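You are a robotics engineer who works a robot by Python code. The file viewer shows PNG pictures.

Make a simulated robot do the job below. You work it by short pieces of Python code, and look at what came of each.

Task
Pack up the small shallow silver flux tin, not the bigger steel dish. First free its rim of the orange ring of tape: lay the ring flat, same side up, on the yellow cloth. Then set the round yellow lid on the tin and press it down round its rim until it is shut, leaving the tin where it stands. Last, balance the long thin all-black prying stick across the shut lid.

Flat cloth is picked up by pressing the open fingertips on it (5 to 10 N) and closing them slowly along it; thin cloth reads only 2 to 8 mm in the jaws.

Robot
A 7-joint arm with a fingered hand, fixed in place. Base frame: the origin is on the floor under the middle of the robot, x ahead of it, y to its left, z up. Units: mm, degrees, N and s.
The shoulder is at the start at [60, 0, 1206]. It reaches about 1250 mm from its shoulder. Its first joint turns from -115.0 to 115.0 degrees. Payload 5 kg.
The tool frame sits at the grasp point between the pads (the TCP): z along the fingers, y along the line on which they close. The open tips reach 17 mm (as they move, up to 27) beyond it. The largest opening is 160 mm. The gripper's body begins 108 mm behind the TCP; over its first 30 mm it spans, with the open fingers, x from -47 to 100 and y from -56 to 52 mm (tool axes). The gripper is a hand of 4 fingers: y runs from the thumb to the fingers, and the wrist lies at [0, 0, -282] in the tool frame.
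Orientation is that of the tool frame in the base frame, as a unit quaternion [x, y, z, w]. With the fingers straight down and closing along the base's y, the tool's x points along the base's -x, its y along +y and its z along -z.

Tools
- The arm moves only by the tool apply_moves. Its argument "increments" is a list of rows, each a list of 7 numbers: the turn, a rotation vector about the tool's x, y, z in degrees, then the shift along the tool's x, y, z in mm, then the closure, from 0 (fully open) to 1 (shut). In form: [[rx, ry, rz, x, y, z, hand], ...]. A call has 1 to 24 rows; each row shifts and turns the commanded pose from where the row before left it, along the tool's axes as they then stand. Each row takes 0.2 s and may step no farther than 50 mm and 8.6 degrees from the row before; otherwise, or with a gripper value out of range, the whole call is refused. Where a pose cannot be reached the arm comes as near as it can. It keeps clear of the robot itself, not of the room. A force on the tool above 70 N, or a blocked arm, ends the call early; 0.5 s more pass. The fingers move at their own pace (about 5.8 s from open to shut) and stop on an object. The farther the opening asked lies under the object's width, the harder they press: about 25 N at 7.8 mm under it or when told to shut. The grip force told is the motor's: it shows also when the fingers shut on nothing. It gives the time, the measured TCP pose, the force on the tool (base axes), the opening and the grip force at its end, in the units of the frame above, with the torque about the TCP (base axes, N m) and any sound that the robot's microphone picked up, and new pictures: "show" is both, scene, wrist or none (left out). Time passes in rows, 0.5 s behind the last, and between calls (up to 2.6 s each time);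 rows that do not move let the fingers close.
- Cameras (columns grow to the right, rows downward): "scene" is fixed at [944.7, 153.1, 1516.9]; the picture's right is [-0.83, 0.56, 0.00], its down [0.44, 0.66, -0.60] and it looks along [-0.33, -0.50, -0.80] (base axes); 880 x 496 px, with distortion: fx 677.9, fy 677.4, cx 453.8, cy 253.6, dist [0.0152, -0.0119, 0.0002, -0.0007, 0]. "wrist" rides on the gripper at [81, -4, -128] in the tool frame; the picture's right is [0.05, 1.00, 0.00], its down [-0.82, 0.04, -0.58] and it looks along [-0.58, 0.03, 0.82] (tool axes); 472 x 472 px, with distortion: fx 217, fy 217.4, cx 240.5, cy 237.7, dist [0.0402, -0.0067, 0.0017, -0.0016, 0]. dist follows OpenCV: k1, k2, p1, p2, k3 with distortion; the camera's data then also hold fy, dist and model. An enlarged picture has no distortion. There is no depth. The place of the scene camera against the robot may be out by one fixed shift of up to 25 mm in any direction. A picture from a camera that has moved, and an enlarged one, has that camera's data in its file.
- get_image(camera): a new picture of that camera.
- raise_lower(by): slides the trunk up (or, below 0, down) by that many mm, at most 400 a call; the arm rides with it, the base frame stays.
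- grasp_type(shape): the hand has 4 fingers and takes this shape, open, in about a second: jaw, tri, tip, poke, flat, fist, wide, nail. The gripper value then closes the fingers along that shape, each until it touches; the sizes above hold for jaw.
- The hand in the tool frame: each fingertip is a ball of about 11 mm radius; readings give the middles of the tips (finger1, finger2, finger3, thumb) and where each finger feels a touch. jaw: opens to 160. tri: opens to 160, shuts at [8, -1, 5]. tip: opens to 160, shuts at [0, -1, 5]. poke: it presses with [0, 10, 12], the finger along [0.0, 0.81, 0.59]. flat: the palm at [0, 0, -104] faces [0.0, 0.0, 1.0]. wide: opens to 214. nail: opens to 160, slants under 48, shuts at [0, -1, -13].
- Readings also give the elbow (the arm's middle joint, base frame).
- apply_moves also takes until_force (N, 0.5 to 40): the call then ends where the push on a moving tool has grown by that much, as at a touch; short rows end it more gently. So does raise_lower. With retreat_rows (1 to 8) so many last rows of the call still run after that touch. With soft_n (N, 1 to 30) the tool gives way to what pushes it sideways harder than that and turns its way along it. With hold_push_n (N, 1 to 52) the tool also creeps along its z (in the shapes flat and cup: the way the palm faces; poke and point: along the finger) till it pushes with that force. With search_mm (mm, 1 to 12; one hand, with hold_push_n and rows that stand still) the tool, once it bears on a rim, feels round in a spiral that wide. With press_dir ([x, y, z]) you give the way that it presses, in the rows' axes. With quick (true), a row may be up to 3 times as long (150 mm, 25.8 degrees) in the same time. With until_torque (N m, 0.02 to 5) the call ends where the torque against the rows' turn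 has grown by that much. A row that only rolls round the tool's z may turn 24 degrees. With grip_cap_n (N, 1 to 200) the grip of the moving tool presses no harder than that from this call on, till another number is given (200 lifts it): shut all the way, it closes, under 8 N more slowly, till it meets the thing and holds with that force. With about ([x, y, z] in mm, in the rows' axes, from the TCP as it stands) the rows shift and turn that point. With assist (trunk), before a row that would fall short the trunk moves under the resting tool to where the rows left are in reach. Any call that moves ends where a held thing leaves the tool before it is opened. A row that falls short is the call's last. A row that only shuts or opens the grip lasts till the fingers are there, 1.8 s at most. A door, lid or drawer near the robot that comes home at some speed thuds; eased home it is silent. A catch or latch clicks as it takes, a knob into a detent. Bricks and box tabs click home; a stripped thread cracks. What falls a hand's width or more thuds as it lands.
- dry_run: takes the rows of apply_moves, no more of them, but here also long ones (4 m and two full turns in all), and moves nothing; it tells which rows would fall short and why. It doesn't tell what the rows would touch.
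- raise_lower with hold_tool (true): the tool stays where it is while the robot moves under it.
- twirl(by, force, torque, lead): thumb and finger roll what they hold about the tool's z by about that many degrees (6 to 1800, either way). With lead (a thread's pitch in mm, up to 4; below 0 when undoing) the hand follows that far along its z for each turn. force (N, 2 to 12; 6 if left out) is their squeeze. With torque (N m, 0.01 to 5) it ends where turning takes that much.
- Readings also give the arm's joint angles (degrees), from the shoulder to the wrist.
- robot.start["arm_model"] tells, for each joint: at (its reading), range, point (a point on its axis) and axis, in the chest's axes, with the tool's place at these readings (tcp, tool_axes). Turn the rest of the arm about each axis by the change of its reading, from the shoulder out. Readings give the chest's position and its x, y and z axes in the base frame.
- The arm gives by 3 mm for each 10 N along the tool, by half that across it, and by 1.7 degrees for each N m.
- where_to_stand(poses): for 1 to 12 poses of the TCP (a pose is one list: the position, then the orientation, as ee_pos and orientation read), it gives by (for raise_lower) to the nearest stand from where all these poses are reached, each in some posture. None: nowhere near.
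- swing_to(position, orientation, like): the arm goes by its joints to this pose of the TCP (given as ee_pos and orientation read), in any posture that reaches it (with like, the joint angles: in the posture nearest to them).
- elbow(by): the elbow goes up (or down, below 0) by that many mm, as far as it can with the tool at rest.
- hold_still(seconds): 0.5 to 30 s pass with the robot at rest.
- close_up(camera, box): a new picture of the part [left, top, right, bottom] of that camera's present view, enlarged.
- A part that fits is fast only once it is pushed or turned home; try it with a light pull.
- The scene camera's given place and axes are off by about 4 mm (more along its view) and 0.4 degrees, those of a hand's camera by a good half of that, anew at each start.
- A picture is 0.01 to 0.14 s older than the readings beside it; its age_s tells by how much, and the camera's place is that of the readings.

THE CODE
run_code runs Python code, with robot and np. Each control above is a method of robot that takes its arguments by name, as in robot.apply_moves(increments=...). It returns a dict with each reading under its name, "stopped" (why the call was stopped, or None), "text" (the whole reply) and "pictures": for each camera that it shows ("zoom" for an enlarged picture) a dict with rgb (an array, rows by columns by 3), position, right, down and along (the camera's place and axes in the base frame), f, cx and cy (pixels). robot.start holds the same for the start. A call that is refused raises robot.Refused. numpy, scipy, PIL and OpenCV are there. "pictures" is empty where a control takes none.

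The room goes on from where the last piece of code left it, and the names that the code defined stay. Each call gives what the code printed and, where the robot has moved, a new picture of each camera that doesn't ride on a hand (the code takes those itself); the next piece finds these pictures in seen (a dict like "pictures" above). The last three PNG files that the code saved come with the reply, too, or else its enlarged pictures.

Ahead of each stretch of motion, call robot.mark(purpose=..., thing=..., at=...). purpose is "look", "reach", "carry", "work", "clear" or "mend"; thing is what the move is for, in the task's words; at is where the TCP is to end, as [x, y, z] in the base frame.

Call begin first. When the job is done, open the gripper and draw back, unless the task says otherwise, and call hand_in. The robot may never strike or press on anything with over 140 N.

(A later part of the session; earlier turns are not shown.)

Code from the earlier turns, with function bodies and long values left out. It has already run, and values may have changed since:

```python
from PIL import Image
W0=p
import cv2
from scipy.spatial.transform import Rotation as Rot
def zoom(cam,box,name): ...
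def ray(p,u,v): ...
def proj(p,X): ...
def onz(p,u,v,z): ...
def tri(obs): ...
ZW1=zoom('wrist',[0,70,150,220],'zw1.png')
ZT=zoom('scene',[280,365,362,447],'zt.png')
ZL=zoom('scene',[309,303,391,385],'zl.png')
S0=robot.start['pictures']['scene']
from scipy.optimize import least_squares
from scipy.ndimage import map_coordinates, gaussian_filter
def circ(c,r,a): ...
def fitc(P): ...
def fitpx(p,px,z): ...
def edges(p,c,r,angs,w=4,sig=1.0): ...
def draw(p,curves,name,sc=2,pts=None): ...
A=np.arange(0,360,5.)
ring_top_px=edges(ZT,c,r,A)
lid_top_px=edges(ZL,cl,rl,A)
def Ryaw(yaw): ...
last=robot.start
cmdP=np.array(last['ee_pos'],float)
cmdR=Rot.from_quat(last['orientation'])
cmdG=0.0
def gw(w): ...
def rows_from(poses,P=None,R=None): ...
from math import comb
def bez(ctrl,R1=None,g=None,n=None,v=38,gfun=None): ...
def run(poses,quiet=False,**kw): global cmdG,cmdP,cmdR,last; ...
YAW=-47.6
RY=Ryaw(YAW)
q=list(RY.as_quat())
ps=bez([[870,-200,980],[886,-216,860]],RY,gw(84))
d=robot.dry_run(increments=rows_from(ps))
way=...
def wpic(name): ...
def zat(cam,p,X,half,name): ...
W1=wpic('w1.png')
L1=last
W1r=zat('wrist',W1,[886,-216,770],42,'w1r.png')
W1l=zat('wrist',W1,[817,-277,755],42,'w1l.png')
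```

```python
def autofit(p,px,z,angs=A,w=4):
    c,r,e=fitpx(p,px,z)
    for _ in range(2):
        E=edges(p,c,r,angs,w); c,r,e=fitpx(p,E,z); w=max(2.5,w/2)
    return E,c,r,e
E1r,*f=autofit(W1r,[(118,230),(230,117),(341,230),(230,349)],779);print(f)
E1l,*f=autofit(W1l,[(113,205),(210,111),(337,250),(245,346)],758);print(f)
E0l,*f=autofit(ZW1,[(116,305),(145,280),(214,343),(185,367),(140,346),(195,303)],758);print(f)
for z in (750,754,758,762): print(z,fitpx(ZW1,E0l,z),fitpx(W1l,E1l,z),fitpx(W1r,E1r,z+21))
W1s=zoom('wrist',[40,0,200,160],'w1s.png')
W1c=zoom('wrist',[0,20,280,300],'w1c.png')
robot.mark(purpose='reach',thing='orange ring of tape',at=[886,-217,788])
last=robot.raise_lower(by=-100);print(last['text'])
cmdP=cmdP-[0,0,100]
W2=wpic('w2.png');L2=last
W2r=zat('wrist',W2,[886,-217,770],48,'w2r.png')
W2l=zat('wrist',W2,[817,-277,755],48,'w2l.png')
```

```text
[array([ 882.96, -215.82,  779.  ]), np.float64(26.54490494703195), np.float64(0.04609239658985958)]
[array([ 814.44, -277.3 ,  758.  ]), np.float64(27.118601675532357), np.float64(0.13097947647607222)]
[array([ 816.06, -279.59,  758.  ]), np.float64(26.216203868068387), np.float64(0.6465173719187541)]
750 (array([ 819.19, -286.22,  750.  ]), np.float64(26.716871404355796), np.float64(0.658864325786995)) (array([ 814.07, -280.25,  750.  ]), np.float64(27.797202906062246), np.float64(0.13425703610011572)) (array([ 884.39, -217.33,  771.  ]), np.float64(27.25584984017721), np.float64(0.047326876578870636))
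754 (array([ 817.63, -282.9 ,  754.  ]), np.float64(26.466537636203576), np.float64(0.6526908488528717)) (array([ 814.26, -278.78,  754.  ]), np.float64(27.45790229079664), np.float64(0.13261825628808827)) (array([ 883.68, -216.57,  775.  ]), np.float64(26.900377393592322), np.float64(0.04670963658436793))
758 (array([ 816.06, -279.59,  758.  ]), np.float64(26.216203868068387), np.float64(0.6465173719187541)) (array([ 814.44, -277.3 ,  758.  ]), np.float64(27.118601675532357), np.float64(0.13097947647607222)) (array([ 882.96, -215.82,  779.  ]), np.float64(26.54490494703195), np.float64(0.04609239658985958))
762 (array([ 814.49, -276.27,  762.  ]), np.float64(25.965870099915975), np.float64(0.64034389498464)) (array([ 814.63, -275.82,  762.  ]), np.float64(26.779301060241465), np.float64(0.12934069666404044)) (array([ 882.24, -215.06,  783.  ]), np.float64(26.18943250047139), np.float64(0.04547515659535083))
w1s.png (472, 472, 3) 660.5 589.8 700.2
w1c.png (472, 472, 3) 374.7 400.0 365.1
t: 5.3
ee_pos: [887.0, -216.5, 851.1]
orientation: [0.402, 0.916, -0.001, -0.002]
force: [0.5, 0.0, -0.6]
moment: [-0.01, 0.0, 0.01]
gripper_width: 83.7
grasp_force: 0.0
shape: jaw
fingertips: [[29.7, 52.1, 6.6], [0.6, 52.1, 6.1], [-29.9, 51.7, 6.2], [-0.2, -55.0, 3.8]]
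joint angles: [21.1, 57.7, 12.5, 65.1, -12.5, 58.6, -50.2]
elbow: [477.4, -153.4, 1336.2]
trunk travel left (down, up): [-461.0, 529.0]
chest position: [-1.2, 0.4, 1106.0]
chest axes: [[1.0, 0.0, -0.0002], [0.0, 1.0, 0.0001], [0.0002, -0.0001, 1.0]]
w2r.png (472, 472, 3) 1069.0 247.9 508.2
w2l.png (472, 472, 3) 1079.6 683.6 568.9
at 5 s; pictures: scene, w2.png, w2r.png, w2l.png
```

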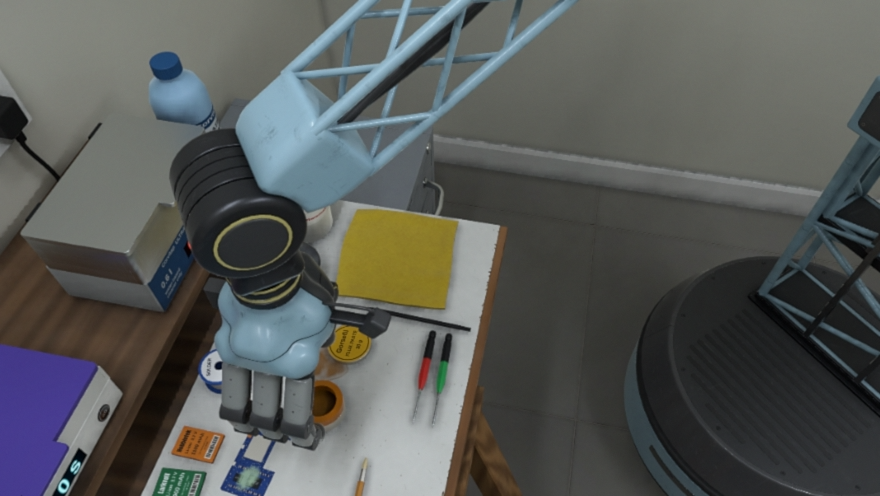

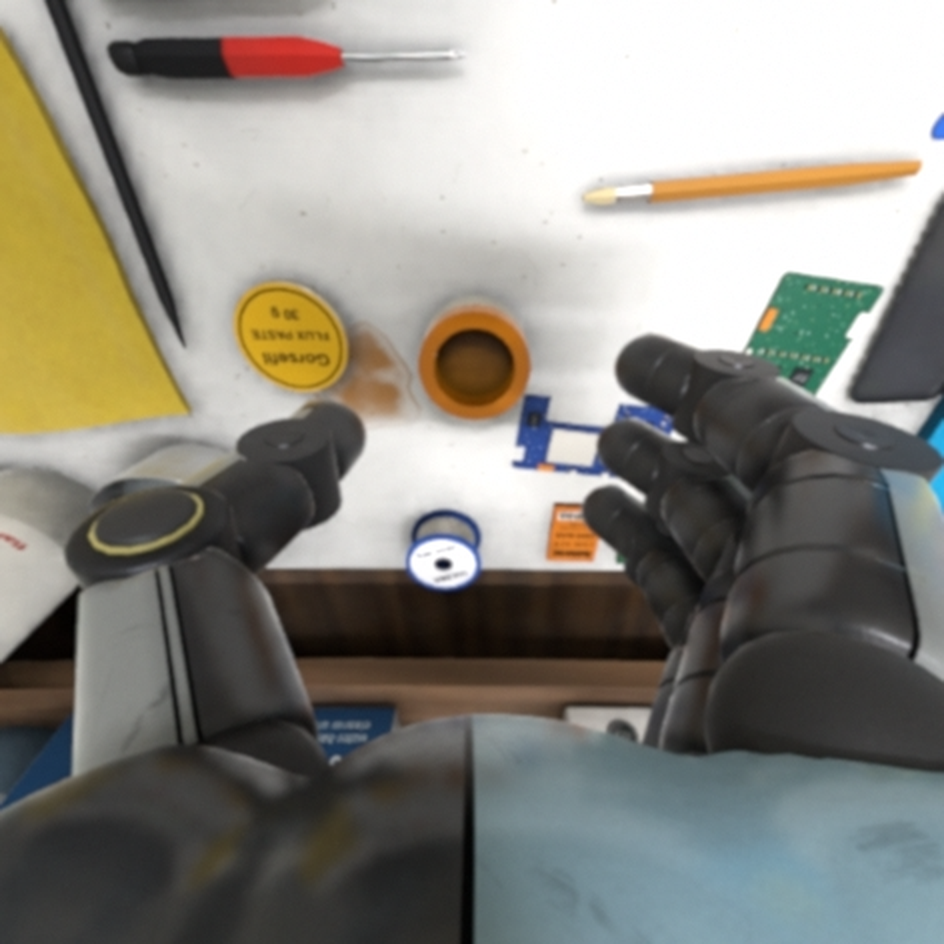

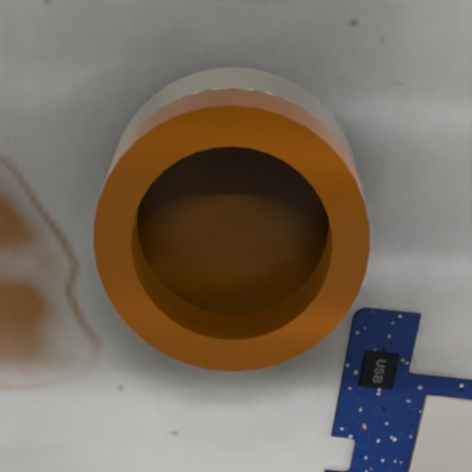

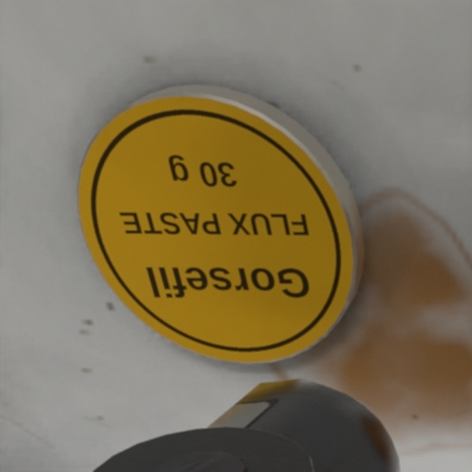

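```python
E2r,*f=autofit(W2r,[(94,235),(232,105),(370,235),(232,370)],779);print(f)
E2l,*f=autofit(W2l,[(79,190),(185,96),(352,260),(255,362)],758);print(f)
for z in (774,776,778,780,782):
    print(z,'ring',fitpx(ZT,ring_top_px,z)[:2],fitpx(W1r,E1r,z)[:2],fitpx(W2r,E2r,z)[:2])
for z in (753,755,757,759,761):
    print(z,'lid',fitpx(ZL,lid_top_px,z)[:2],fitpx(W1l,E1l,z)[:2],fitpx(W2l,E2l,z)[:2])
    print('   dist',[round(float(np.linalg.norm((fitpx(a,b,z)[0]-fitpx(c_,d_,z+21)[0])[:2])),2) for a,b,c_,d_ in [(ZL,lid_top_px,ZT,ring_top_px),(W1l,E1l,W1r,E1r),(W2l,E2l,W2r,E2r)]])
def tipsw(L): return Rot.from_quat(L['orientation']).apply(L['fingertips'])+L['ee_pos']
def ball(p,c,r=11):
    d=c-p['position'];d/=np.linalg.norm(d);a=np.cross(d,[0,0,1.]);a/=np.linalg.norm(a);b=np.cross(d,a)
    t=np.radians(A);return c+r*(np.cos(t)[:,None]*a+np.sin(t)[:,None]*b)
W2f=zoom('wrist',[130,110,360,340],'w2f.png')
draw(W2f,[ball(W2f,t) for t in tipsw(L2)],'a.png')
S2f=zoom('scene',[215,385,345,460],'s2f.png')
draw(S2f,[ball(S2f,t) for t in tipsw(L2)],'b.png')
```

```text
[array([ 883.79, -216.72,  779.  ]), np.float64(26.867433777887488), np.float64(0.049866052373322645)]
[array([ 814.54, -278.58,  758.  ]), np.float64(27.29624745954925), np.float64(0.04616887840168221)]
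774 ring (array([ 886.27, -218.38,  774.  ]), np.float64(26.870552073725445)) (array([ 883.86, -216.76,  774.  ]), np.float64(26.989245505225696)) (array([ 885.14, -218.16,  774.  ]), np.float64(27.540465686165394))
776 ring (array([ 886.43, -217.38,  776.  ]), np.float64(26.798212453122595)) (array([ 883.5 , -216.39,  776.  ]), np.float64(26.81150928196573)) (array([ 884.6 , -217.59,  776.  ]), np.float64(27.271252922869085))
778 ring (array([ 886.59, -216.38,  778.  ]), np.float64(26.72587283251845)) (array([ 883.14, -216.01,  778.  ]), np.float64(26.63377305868768)) (array([ 884.06, -217.01,  778.  ]), np.float64(27.002040159539533))
780 ring (array([ 886.74, -215.38,  780.  ]), np.float64(26.65353321191929)) (array([ 882.78, -215.63,  780.  ]), np.float64(26.45603683540453)) (array([ 883.52, -216.43,  780.  ]), np.float64(26.732827396249498))
782 ring (array([ 886.9 , -214.38,  782.  ]), np.float64(26.581193591311596)) (array([ 882.42, -215.25,  782.  ]), np.float64(26.2783006121062)) (array([ 882.98, -215.86,  782.  ]), np.float64(26.46361463294932))
753 lid (array([ 816.7 , -279.98,  753.  ]), np.float64(27.482083048668247)) (array([ 814.21, -279.15,  753.  ]), np.float64(27.542727444609543)) (array([ 814.19, -281.29,  753.  ]), np.float64(27.91492940559649))
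   dist [92.93, 93.5, 94.97]
755 lid (array([ 817.03, -278.85,  755.  ]), np.float64(27.410131005070774)) (array([ 814.3 , -278.41,  755.  ]), np.float64(27.373077136980434)) (array([ 814.33, -280.2 ,  755.  ]), np.float64(27.667456627177142))
   dist [92.71, 92.92, 94.12]
757 lid (array([ 817.37, -277.72,  757.  ]), np.float64(27.338178961478707)) (array([ 814.4 , -277.67,  757.  ]), np.float64(27.203426829340668)) (array([ 814.47, -279.12,  757.  ]), np.float64(27.419983848744206))
   dist [92.48, 92.35, 93.28]
759 lid (array([ 817.7 , -276.58,  759.  ]), np.float64(27.266226917903833)) (array([ 814.49, -276.93,  759.  ]), np.float64(27.03377652170781)) (array([ 814.61, -278.04,  759.  ]), np.float64(27.172511070332924))
   dist [92.26, 91.77, 92.44]
761 lid (array([ 818.04, -275.45,  761.  ]), np.float64(27.194274874304547)) (array([ 814.59, -276.19,  761.  ]), np.float64(26.864126214069803)) (array([ 814.75, -276.96,  761.  ]), np.float64(26.925038291924704))
   dist [92.04, 91.19, 91.59]
w2f.png (472, 472, 3) 449.9 226.3 262.0
s2f.png (497, 880, 3) 4495.3 1589.3 -869.4
at 5 s; pictures: a.png, s2f.png, b.png
```

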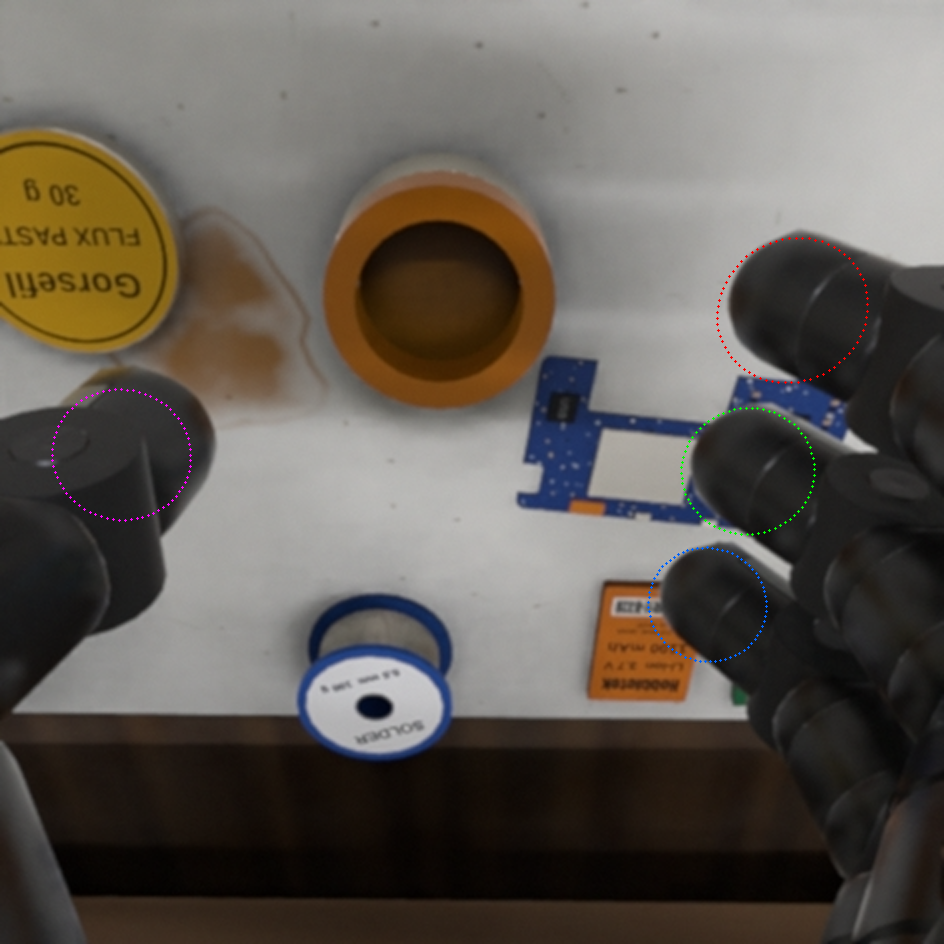

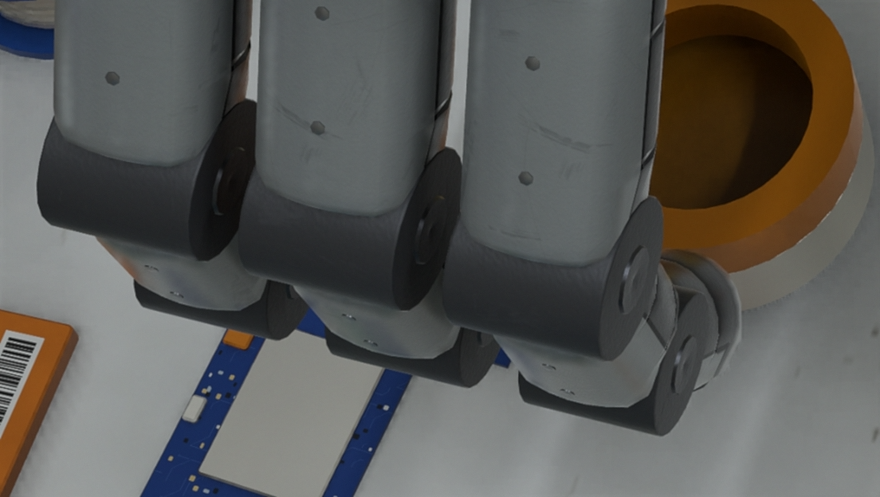

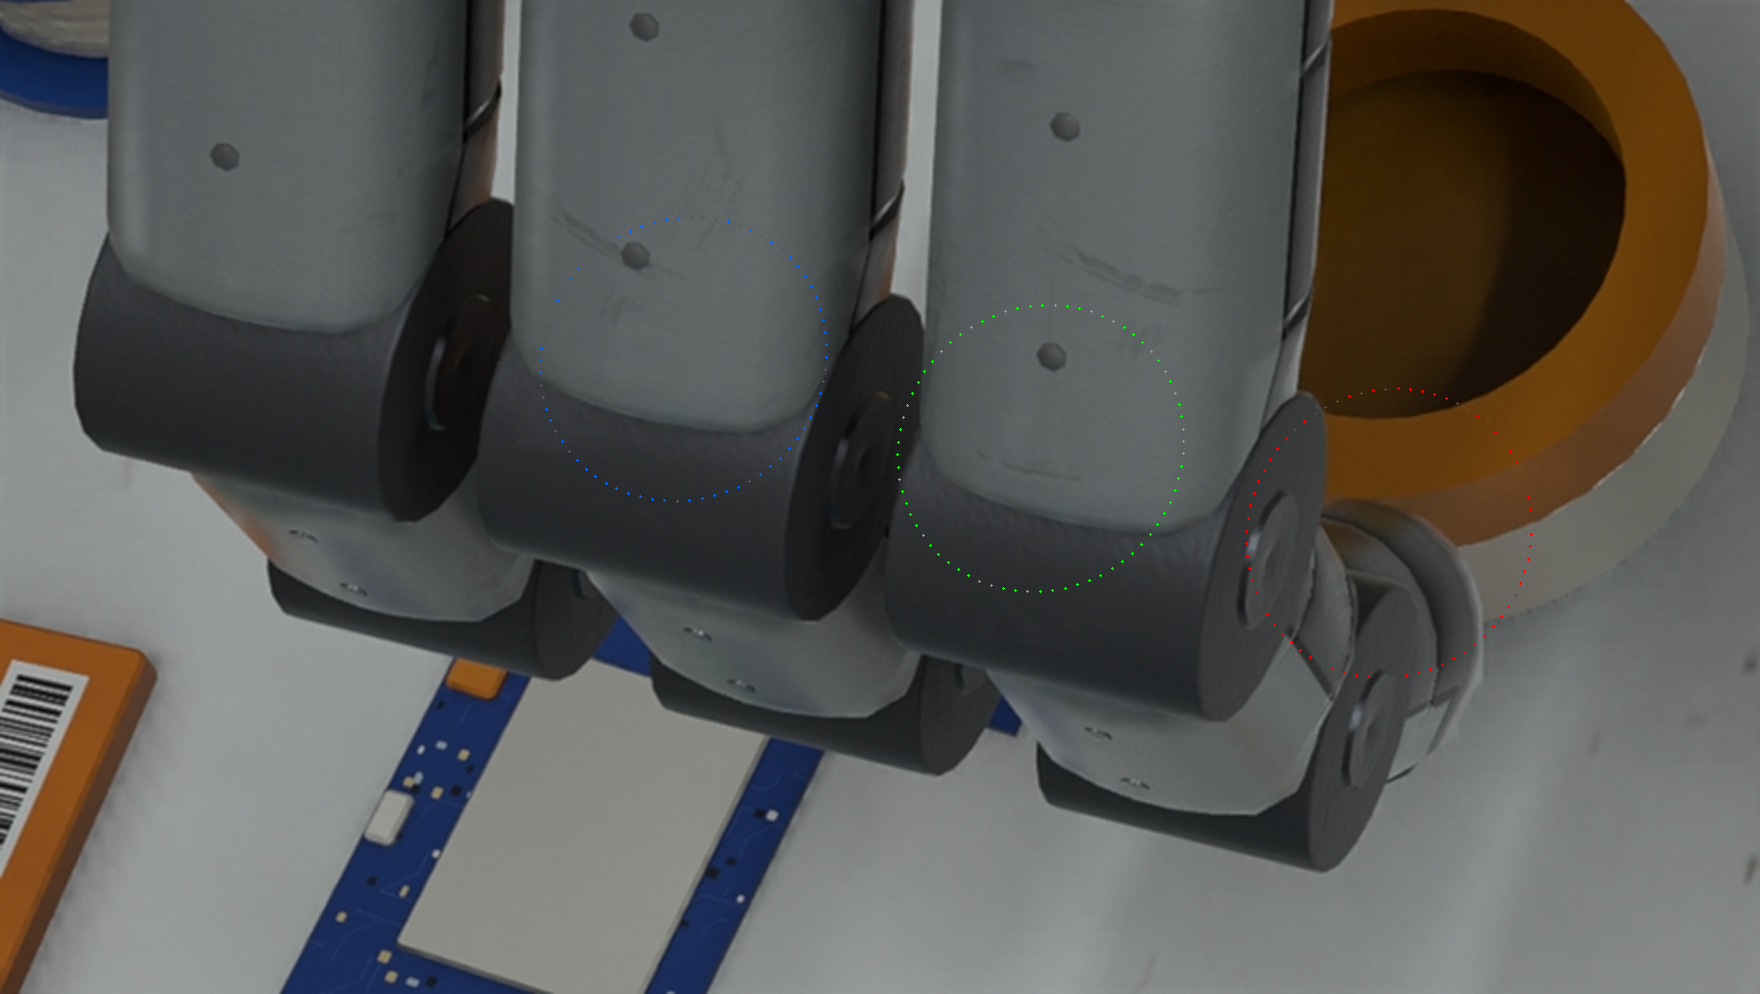

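```python
robot.mark(purpose='reach',thing='orange ring of tape',at=[883,-217,784])
run(bez([[882.5,-217,830],[882.5,-217,783.5]],v=22))
W3=wpic('w3.png');L3=last
W3l=zat('wrist',W3,[815,-278,757],60,'w3l.png')
W3r=zat('wrist',W3,[883,-217,775],62,'w3r.png')
S3=zoom('scene',[270,360,380,460],'s3.png')
```

```text
t: 6.7
ee_pos: [883.6, -218.6, 782.2]
orientation: [0.402, 0.916, -0.001, -0.002]
force: [-1.0, -0.3, -0.5]
moment: [0.05, 0.04, -0.01]
gripper_width: 83.7
grasp_force: 0.1
shape: jaw
fingertips: [[29.7, 52.1, 6.6], [0.6, 52.1, 6.1], [-29.9, 51.7, 6.2], [-0.2, -55.0, 3.8]]
joint angles: [20.9, 62.0, 11.8, 65.6, -13.0, 53.8, -50.0]
elbow: [494.5, -154.9, 1302.3]
joints allow a turn about the tool's z of: [260.0, -140.0]
trunk travel left (down, up): [-461.0, 529.0]
chest position: [-1.1, 0.5, 1106.0]
chest axes: [[1.0, 0.0, -0.0003], [0.0, 1.0, 0.0], [0.0003, 0.0, 1.0]]
cmd [ 882.5 -217.   783.5] meas [883.6, -218.6, 782.2] rot err [ 0.2   0.16 -0.21] stopped None
w3l.png (472, 472, 3) 862.0 695.9 387.9
w3r.png (472, 472, 3) 828.6 233.7 310.6
s3.png (497, 880, 3) 3374.3 1079.6 -529.0
at 7 s; pictures: scene, w3l.png, w3r.png, s3.png
```

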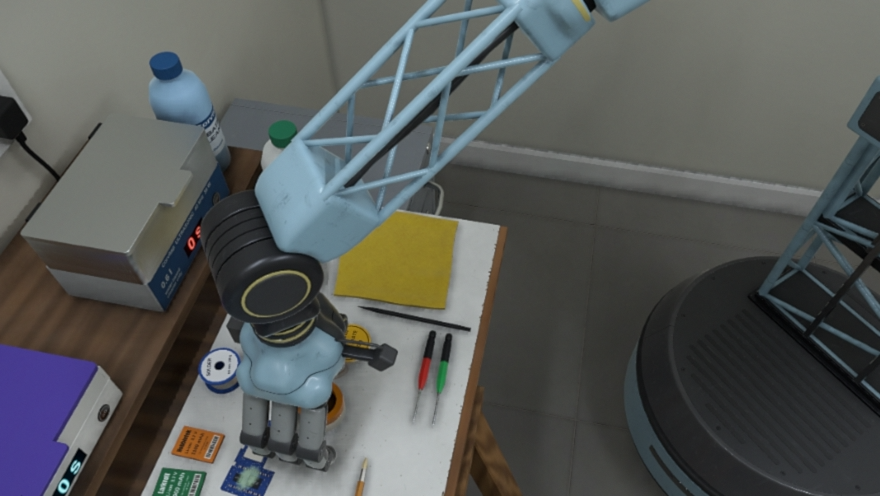

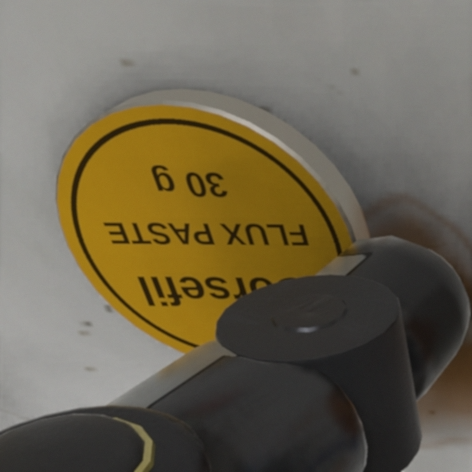

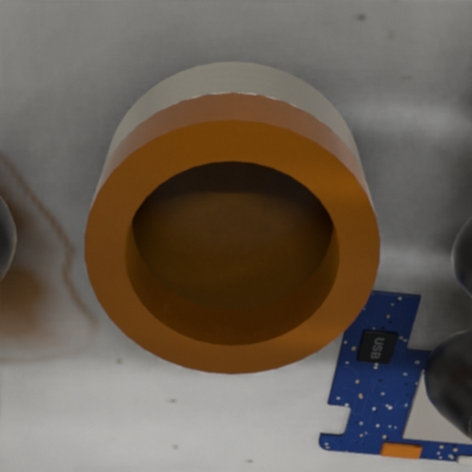

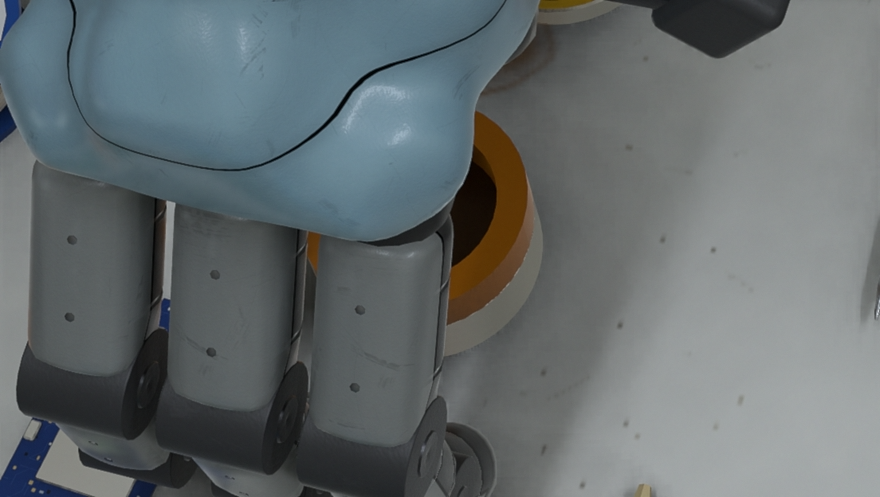

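```python
E3r,*f=autofit(W3r,[(85,250),(232,120),(379,245),(232,373)],779);print(f)
for z in (776,778,780,782,784):
    print(z,'ring',*[ (np.round(fitpx(a,b,z)[0][:2],2),round(float(fitpx(a,b,z)[1]),2)) for a,b in [(ZT,ring_top_px),(W1r,E1r),(W2r,E2r),(W3r,E3r)]])
def totool(L,X): return Rot.from_quat(L['orientation']).inv().apply(np.array(X)-L['ee_pos'])
for z in (778,780,782): print(totool(L3,fitpx(W3r,E3r,z)[0]))
for W,L in ((W1,L1),(W2,L2),(W3,L3)): print(totool(L,W['position']))
```

```text
[array([ 883.86, -219.44,  779.  ]), np.float64(27.510535878403086), np.float64(0.06362904008579166)]
776 ring (array([ 886.43, -217.38]), 26.8) (array([ 883.5 , -216.39]), 26.81) (array([ 884.6 , -217.59]), 27.27) (array([ 885.16, -220.74]), 28.14)
778 ring (array([ 886.59, -216.38]), 26.73) (array([ 883.14, -216.01]), 26.63) (array([ 884.06, -217.01]), 27.0) (array([ 884.29, -219.87]), 27.72)
780 ring (array([ 886.74, -215.38]), 26.65) (array([ 882.78, -215.63]), 26.46) (array([ 883.52, -216.43]), 26.73) (array([ 883.42, -219.  ]), 27.3)
782 ring (array([ 886.9 , -214.38]), 26.58) (array([ 882.42, -215.25]), 26.28) (array([ 882.98, -215.86]), 26.46) (array([ 882.55, -218.13]), 26.89)
784 ring (array([ 887.06, -213.38]), 26.51) (array([ 882.07, -214.87]), 26.1) (array([ 882.45, -215.28]), 26.19) (array([ 881.68, -217.26]), 26.47)
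[-1.42 -0.34  4.2 ]
[-0.18 -0.4   2.2 ]
[ 1.05 -0.45  0.2 ]
[  81.85   -3.35 -128.16]
[  81.05   -3.66 -127.26]
[  80.82   -4.15 -128.66]
at 7 s; pictures: none, as the robot has not moved
```

```python
TX=RY.apply([1,0,0]);TY=RY.apply([0,1,0])
def rect(p,z,c=(830,-220),size=(640,400),s=0.4):
    a=(np.arange(int(size[0]/s))*s-size[0]/2);b=(np.arange(int(size[1]/s))*s-size[1]/2)
    aa,bb=np.meshgrid(a,b)
    X=np.array([c[0],c[1],z])+aa[...,None]*TY-bb[...,None]*TX
    D=X-p['position'];x=D@p['right']/(D@p['along']);y=D@p['down']/(D@p['along'])
    if 'dist' in p:
        k1,k2,p1,p2,k3=p['dist'];r2=np.minimum(x*x+y*y,3);k=1+k1*r2+k2*r2*r2
        x,y=x*k+2*p1*x*y+p2*(r2+2*x*x),y*k+p1*(r2+2*y*y)+2*p2*x*y
    return cv2.remap(p['rgb'],(p['f']*x+p['cx']).astype('f4'),(p.get('fy',p['f'])*y+p['cy']).astype('f4'),cv2.INTER_CUBIC),X
r0,XG=rect(W0,755);r1,_=rect(W1,755);rs,_=rect(S0,755)
Image.fromarray(r0).save('a.png');Image.fromarray(r1).save('b.png');Image.fromarray(rs).save('c.png')
```

```text
at 7 s; pictures: a.png, b.png, c.png
```

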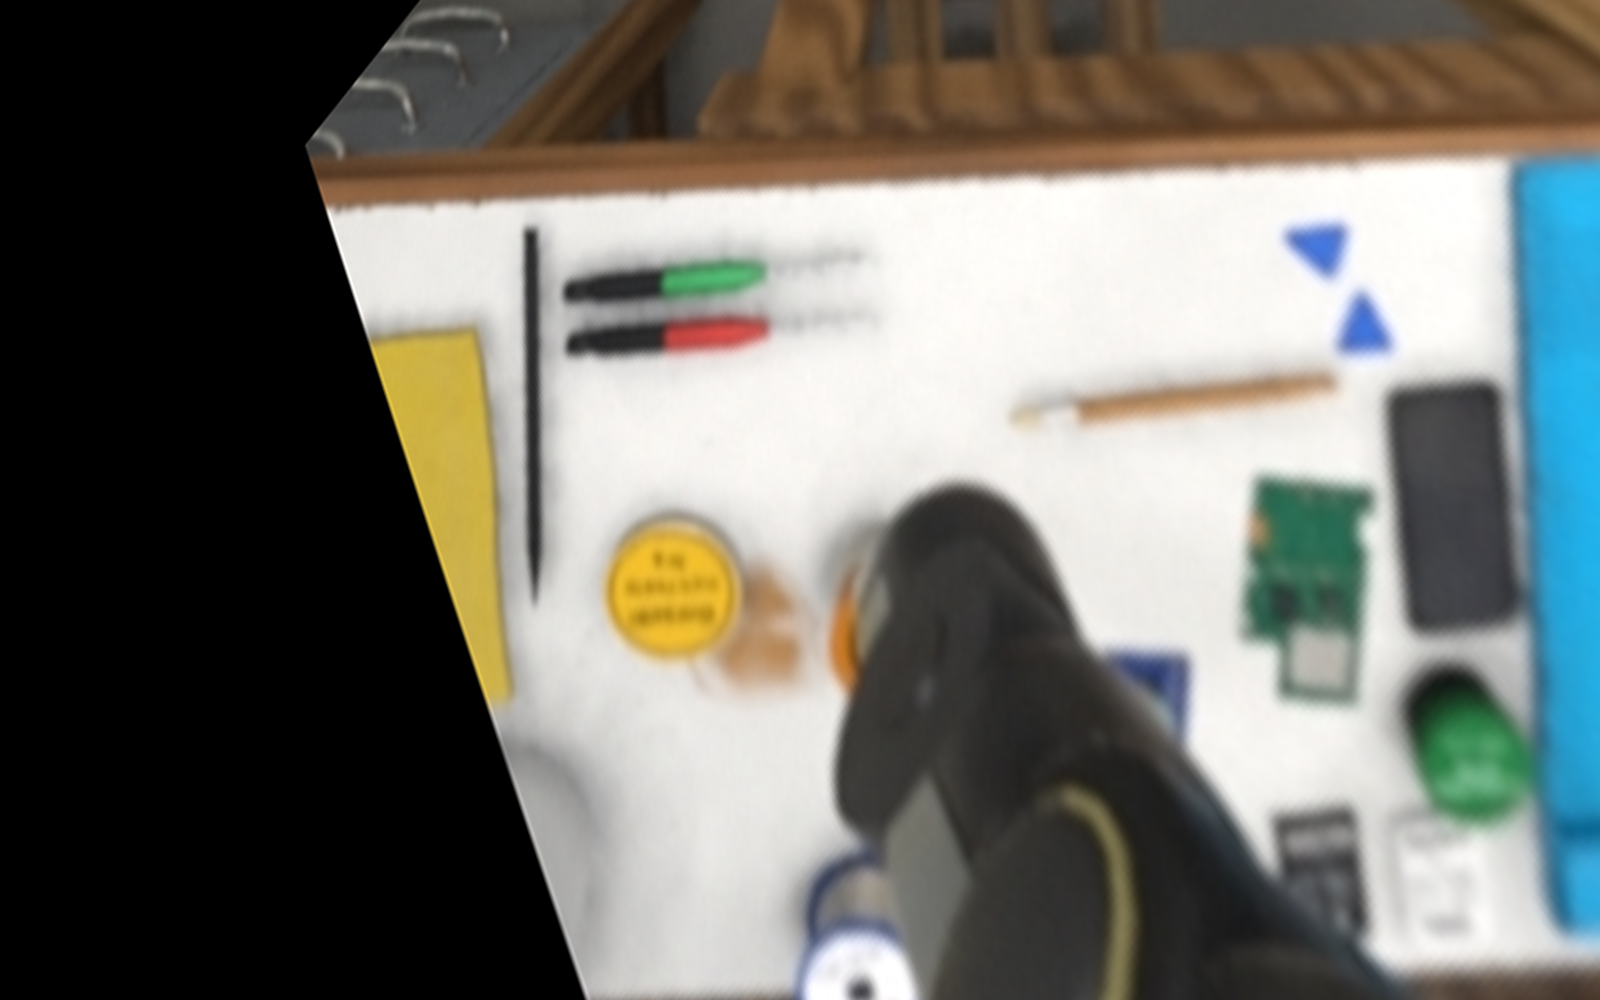

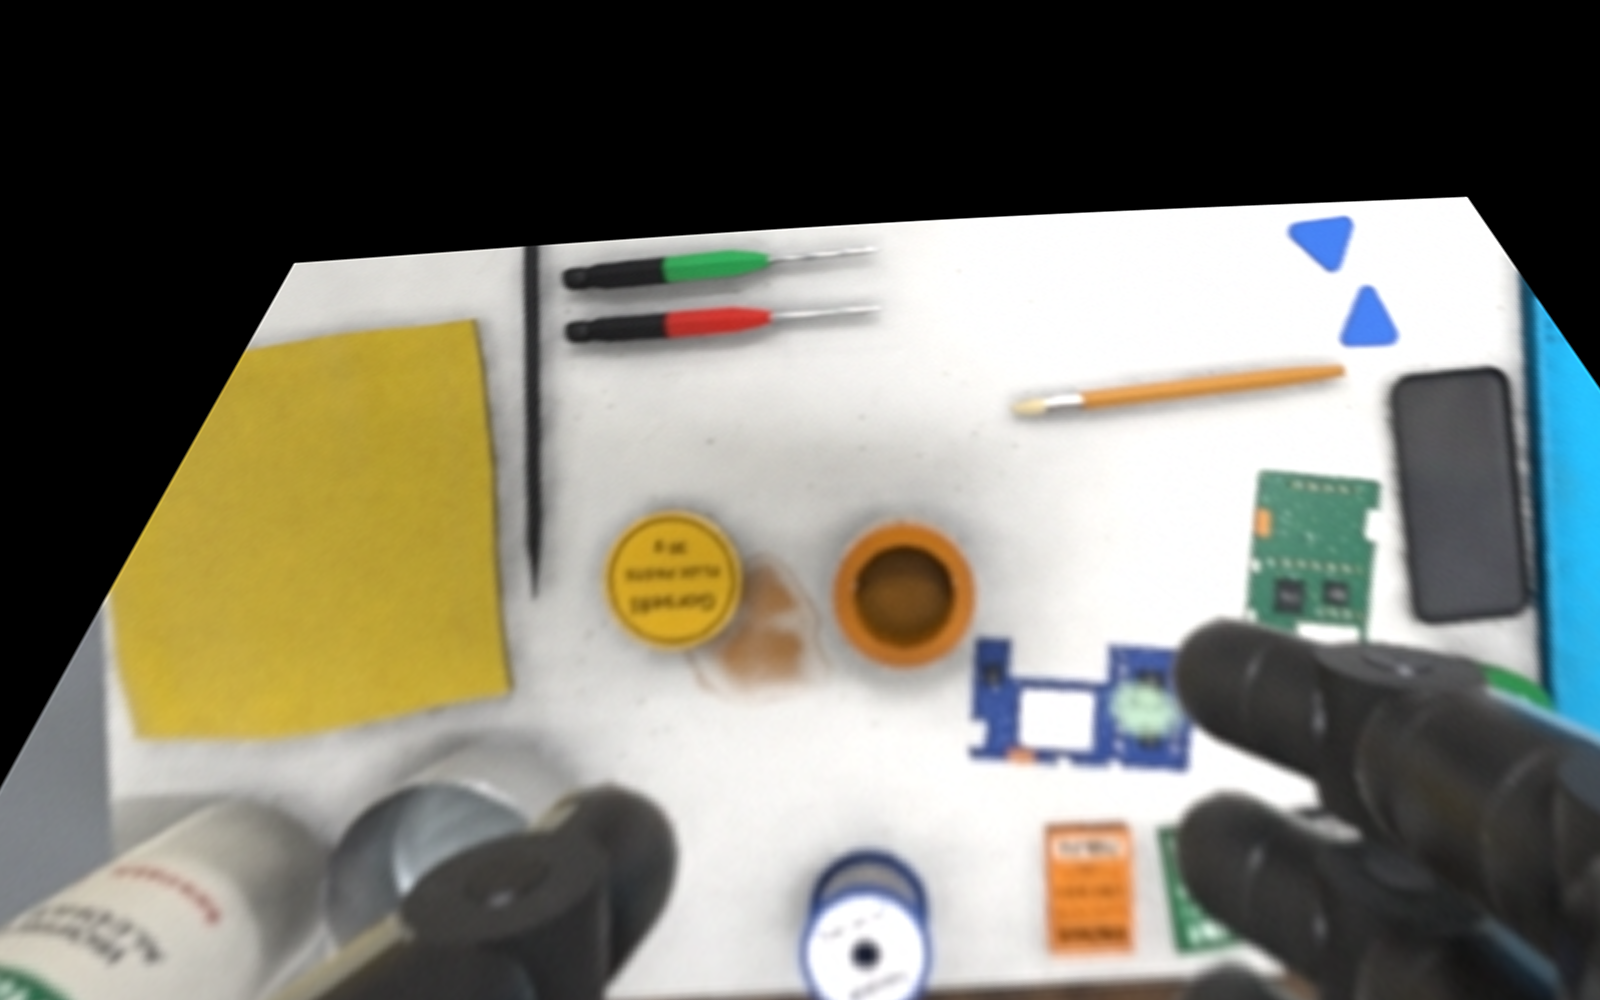

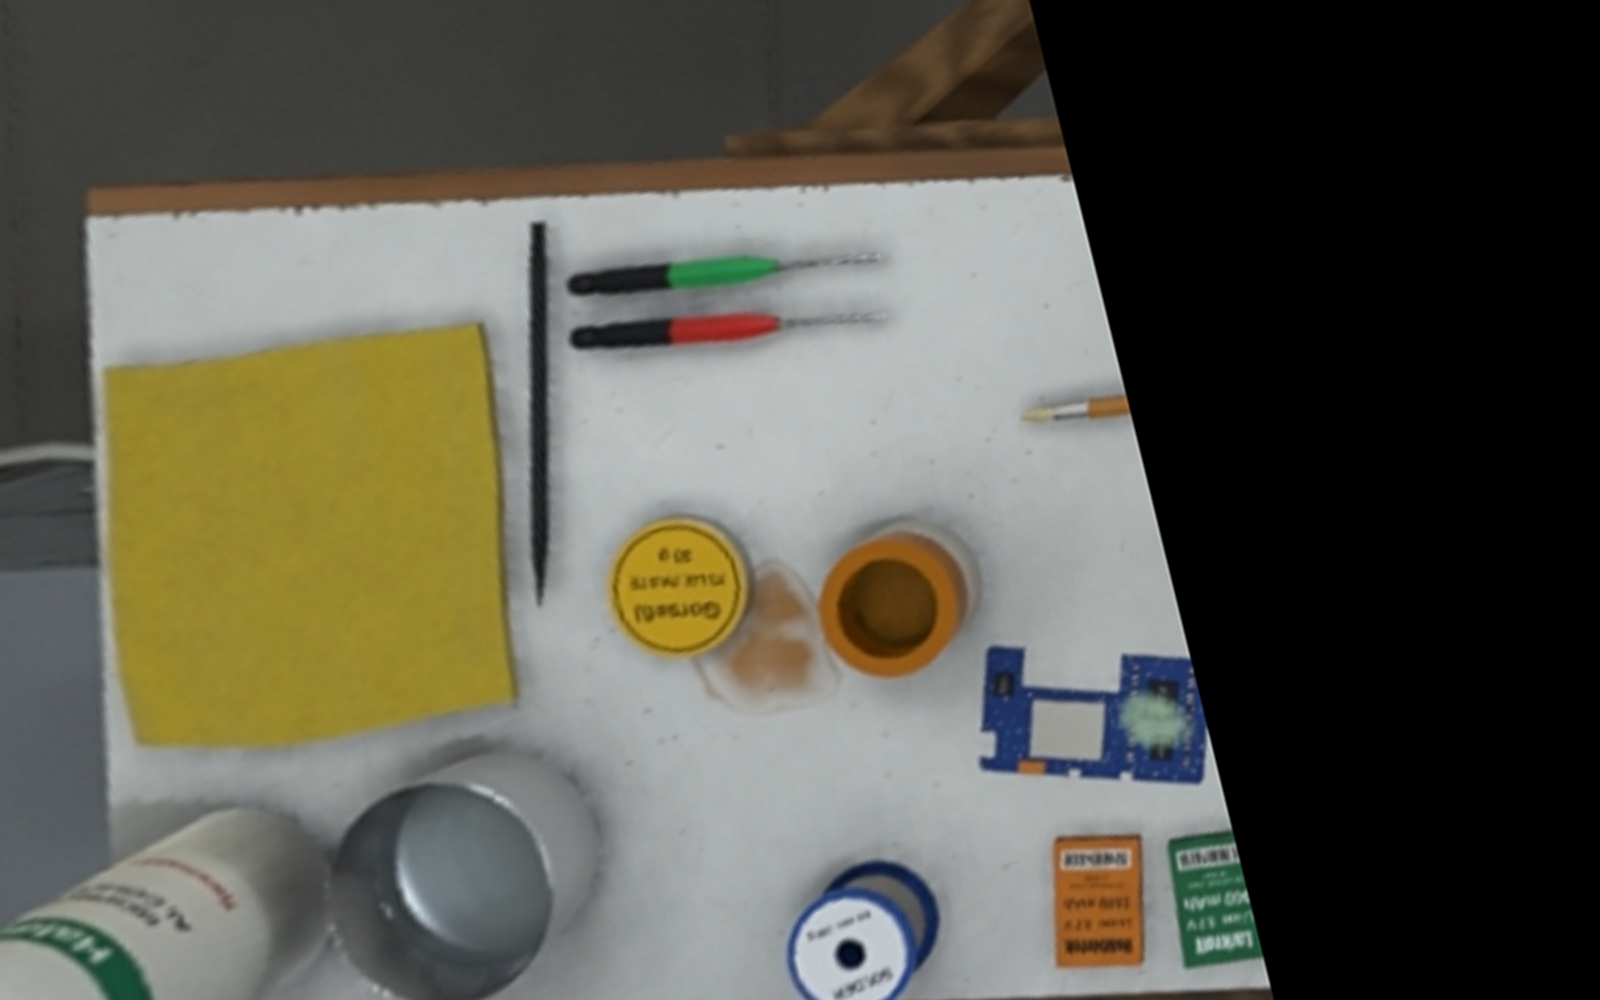

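```python
views={'W0':W0,'W1':W1,'W2':W2,'W3':W3,'S':S0}
RI={k:rect(p,756)[0] for k,p in views.items()};XG=rect(W1,756)[1]
feat={'pick1':(1325,240,['W0']),'pick2':(1368,322,['W0']),'clA':(472,324,['W0','S']),'clB':(507,688,['W0','S','W2']),
'lid':(673,580,['W0','S','W2']),'stain':(765,650,['W0','S','W2']),'red':(667,325,['W0','S','W2']),'green':(665,268,['W0','S']),
'redn':(765,317,['W0','S','W2','W3']),'brush':(1083,400,['W0','S','W2','W3']),'brushe':(1335,372,['W0','W2']),'pcbg':(1275,505,['W0','W2']),
'pcbb':(1000,680,['S','W2','W3']),'batt':(1090,885,['S','W2','W3']),'stip':(534,570,['W0','S','W2','W3'])}
obs={}
def xg(u,v): return np.array([map_coordinates(XG[...,k],[[v],[u]],order=1)[0] for k in range(3)])
def prep(im,s): return gaussian_filter(im.astype('f4'),(s,s,0))
PI={k:prep(v,2 if k=='W0' else 3) for k,v in RI.items()}
for n,(u,v,ks) in feat.items():
    h=32 if n not in('lid','batt') else 50
    T=PI['W1'][v-h:v+h+1,u-h:u+h+1]
    obs[n]=[('W1',views['W1'],proj(W1,xg(u,v))[0])];o=[]
    for k in ks:
        m=28;M=cv2.matchTemplate(PI[k][v-h-m:v+h+m+1,u-h-m:u+h+m+1],T,cv2.TM_CCOEFF_NORMED)
        j,i=np.unravel_index(M.argmax(),M.shape)
        if M.max()<0.8 or min(i,j)==0 or max(i,j)==2*m: o.append((k,'x',round(float(M.max()),2)));continue
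        di=(M[j,i-1]-M[j,i+1])/(2*(M[j,i-1]-2*M[j,i]+M[j,i+1]));dj=(M[j-1,i]-M[j+1,i])/(2*(M[j-1,i]-2*M[j,i]+M[j+1,i]))
        du,dv=i+di-m,j+dj-m;o.append((k,round(float(du),1),round(float(dv),1),round(float(M.max()),2)))
        obs[n].append((k,views[k],proj(views[k],xg(u+du,v+dv))[0]))
    print(n,o)
obs['ring']=[(k,p,proj(p,fitpx(p,E,784)[0])[0]) for k,p,E in [('S',ZT,ring_top_px),('W1',W1r,E1r),('W2',W2r,E2r),('W3',W3r,E3r)]]
obs['lidc']=[(k,p,proj(p,fitpx(p,E,763)[0])[0]) for k,p,E in [('S',ZL,lid_top_px),('W1',W1l,E1l),('W2',W2l,E2l)]]
obs['sp1']=[('S',ZL,np.array([402,120.])),('W1',W1l,np.array([178,82.5])),('W2',W2l,np.array([150,59.])),('W3',W3l,np.array([127,62.5]))][1:]
obs['sp2']=[('W1',W1r,np.array([329,57.])),('W2',W2r,np.array([354,22.5])),('W3',W3r,np.array([361,17.]))]
obs['sp3']=[('W1',W1l,np.array([127.5,298.5])),('W2',W2l,np.array([110,307.])),('W3',W3l,np.array([108,309.]))]
names=list(obs);vk=list(views)
def adj(p,dp,dr):
    q=dict(p);R=Rot.from_rotvec(np.radians(dr));q['position']=p['position']+dp
    for k in('right','down','along'):q[k]=R.apply(p[k])
    return q
def camfix(x,k,p):
    i=vk.index(k);dp=x[6+6*i:9+6*i].copy();dr=x[9+6*i:12+6*i].copy()
    if k!='S':
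        M=np.array([p['right'],p['down'],p['along']]).T;dp+=M@x[:3];dr+=M@x[3:6]
    return adj(p,dp,dr)
def res(x):
    r=list(x[:3]/1.5)+list(x[3:6]/.2)
    for i,k in enumerate(vk):
        r+=list(x[6+6*i:9+6*i]/(12 if k=='S' else .7))+list(x[9+6*i:12+6*i]/(.3 if k=='S' else .12))
    X=x[6+6*len(vk):].reshape(-1,3)
    for n,P in zip(names,X):
        for k,p,uv in obs[n]:
            r+=list((proj(camfix(x,k,p),P)[0]-uv)/(.3 if 'dist' in p else .7))
    return np.array(r)
x0=np.r_[np.zeros(6+6*len(vk)),np.concatenate([onz(obs[n][0][1],*obs[n][0][2],758) for n in names])]
sol=least_squares(res,x0,loss='soft_l1');x=sol.x;sd=np.sqrt(np.diag(np.linalg.inv(sol.jac.T@sol.jac)))
print(sol.cost,len(sol.fun),len(x));print('mount',x[:6])
for i,k in enumerate(vk):print(k,x[6+6*i:12+6*i])
for n,P,s in zip(names,x[6+6*len(vk):].reshape(-1,3),sd[6+6*len(vk):].reshape(-1,3)):print(n,P,s)
XB=x
```

```text
pick1 [('W0', -3.5, 4.7, 0.96)]
pick2 [('W0', -4.7, 5.8, 0.96)]
clA [('W0', 0.0, 2.7, 0.98), ('S', 6.8, 1.7, 0.99)]
clB [('W0', 'x', 0.71), ('S', 6.0, 7.7, 0.99), ('W2', 0.3, 2.6, 0.99)]
lid [('W0', -0.5, 11.6, 0.87), ('S', 5.0, 8.3, 0.94), ('W2', -2.4, 3.8, 0.95)]
stain [('W0', -0.8, 4.4, 0.97), ('S', 9.6, 10.8, 0.97), ('W2', 5.1, 1.7, 0.93)]
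red [('W0', -2.1, 5.2, 0.91), ('S', 5.2, 3.3, 0.95), ('W2', -3.3, 0.8, 1.0)]
green [('W0', -2.9, 8.0, 0.89), ('S', 5.5, 3.8, 0.91)]
redn [('W0', -4.5, 4.0, 0.88), ('S', 8.7, 2.8, 0.95), ('W2', -1.0, 1.0, 0.99), ('W3', 'x', 0.36)]
brush [('W0', 'x', 0.85), ('S', 4.5, 4.8, 0.88), ('W2', 1.6, -0.0, 0.98), ('W3', 0.4, 1.2, 0.98)]
brushe [('W0', -4.9, 5.0, 0.94), ('W2', -6.7, 1.8, 0.85)]
pcbg [('W0', -2.2, 8.1, 0.98), ('W2', 1.3, 0.9, 1.0)]
pcbb [('S', 13.2, 10.5, 0.97), ('W2', 1.3, 1.0, 0.99), ('W3', 'x', 0.64)]
batt [('S', 10.9, 12.2, 0.93), ('W2', 'x', 0.4), ('W3', -1.8, 15.1, 0.93)]
stip [('W0', 0.0, 5.5, 0.98), ('S', 5.7, 8.0, 0.99), ('W2', -1.0, 5.9, 0.99), ('W3', -10.2, 12.4, 0.97)]
49.05799055382511 168 96
mount [-0.32  0.36  0.07  0.04 -0.01 -0.04]
W0 [ 0.15  0.05  0.1  -0.07  0.03  0.03]
W1 [-0.14 -0.2   0.   -0.1   0.    0.02]
W2 [-0.73 -0.45  0.31  0.02 -0.07 -0.05]
W3 [ 0.74  0.91 -0.41  0.09  0.01  0.01]
S [ -5.42  -9.75 -12.88   0.03   0.13   0.08]
pick1 [913.61  -4.2  758.76] [1.91 1.7  2.24]
pick2 [947.73 -17.12 759.69] [2.02 1.73 2.3 ]
clA [ 686.46 -256.89  758.71] [1.44 1.47 2.21]
clB [ 794.08 -355.98  756.37] [1.68 2.59 3.33]
lid [ 814.29 -276.29  764.14] [1.57 1.67 2.41]
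stain [ 860.08 -273.88  759.  ] [1.71 1.86 2.64]
red [ 743.84 -205.14  760.61] [1.47 1.39 2.11]
green [ 728.57 -188.98  761.42] [1.48 1.4  2.2 ]
redn [ 770.35 -176.6   759.2 ] [1.52 1.4  2.23]
brush [ 884.25 -116.31  764.59] [1.7  1.5  2.02]
brushe [951.63 -40.81 756.38] [2.05 1.74 2.28]
pcbg [969.19 -95.32 760.49] [2.06 1.64 2.23]
pcbb [ 937.02 -220.04  757.9 ] [1.91 1.67 2.42]
batt [1017.47 -256.19  760.2 ] [2.12 1.81 2.17]
stip [ 771.54 -313.83  758.24] [1.56 1.73 2.28]
ring [ 881.57 -215.82  785.25] [1.66 1.48 1.97]
lidc [ 814.23 -276.46  763.66] [1.57 1.68 2.43]
sp1 [ 786.67 -258.78  758.42] [1.56 1.53 2.26]
sp2 [ 873.79 -175.28  755.81] [1.7  1.47 2.58]
sp3 [ 805.6  -309.33  757.59] [1.59 1.7  2.25]
at 7 s; pictures: none, as the robot has not moved
```

```python
tgt=cmdP+2*TX-0.8*TY+[0,0,4.3]
robot.mark(purpose='reach',thing='orange ring of tape',at=[float(v) for v in tgt])
ps=bez([tgt],g=1.0,n=2)
ps+= [ps[-1]]*8
run(ps,grip_cap_n=8)
W4=wpic('w4.png');L4=last
W4r=zat('wrist',W4,[882,-216,778],75,'w4r.png')
S4=zoom('scene',[270,360,380,460],'s4.png')
```

```text
t: 9.2
ee_pos: [880.2, -216.5, 785.6]
orientation: [0.402, 0.916, -0.001, -0.002]
force: [0.6, 0.6, -0.4]
mean force: [-0.07, -0.17, 0.12]
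moment: [0.05, 0.03, 0.02]
gripper_width: 38.2
grasp_force: 0.1
shape: jaw
fingertips: [[30.4, 19.7, 5.7], [0.2, 36.8, 5.7], [-29.9, 18.5, 6.9], [0.7, -38.3, 6.3]]
touch: [[21.8, 14.8, 6.6], -, -, -]
joint angles: [20.9, 61.3, 11.8, 66.5, -13.0, 53.6, -50.0]
elbow: [492.5, -154.5, 1309.1]
joints allow a turn about the tool's z of: [260.0, -140.0]
trunk travel left (down, up): [-461.0, 529.0]
chest position: [-1.2, 0.5, 1106.0]
chest axes: [[1.0, 0.0, -0.0001], [0.0, 1.0, 0.0], [0.0001, 0.0, 1.0]]
cmd [ 880.56 -216.06  787.8 ] meas [880.2, -216.5, 785.6] rot err [ 0.2   0.16 -0.21] stopped None
w4r.png (472, 472, 3) 686.2 230.8 288.4
s4.png (497, 880, 3) 3374.3 1079.6 -529.0
at 9 s; pictures: scene, w4.png, w4r.png, s4.png
```

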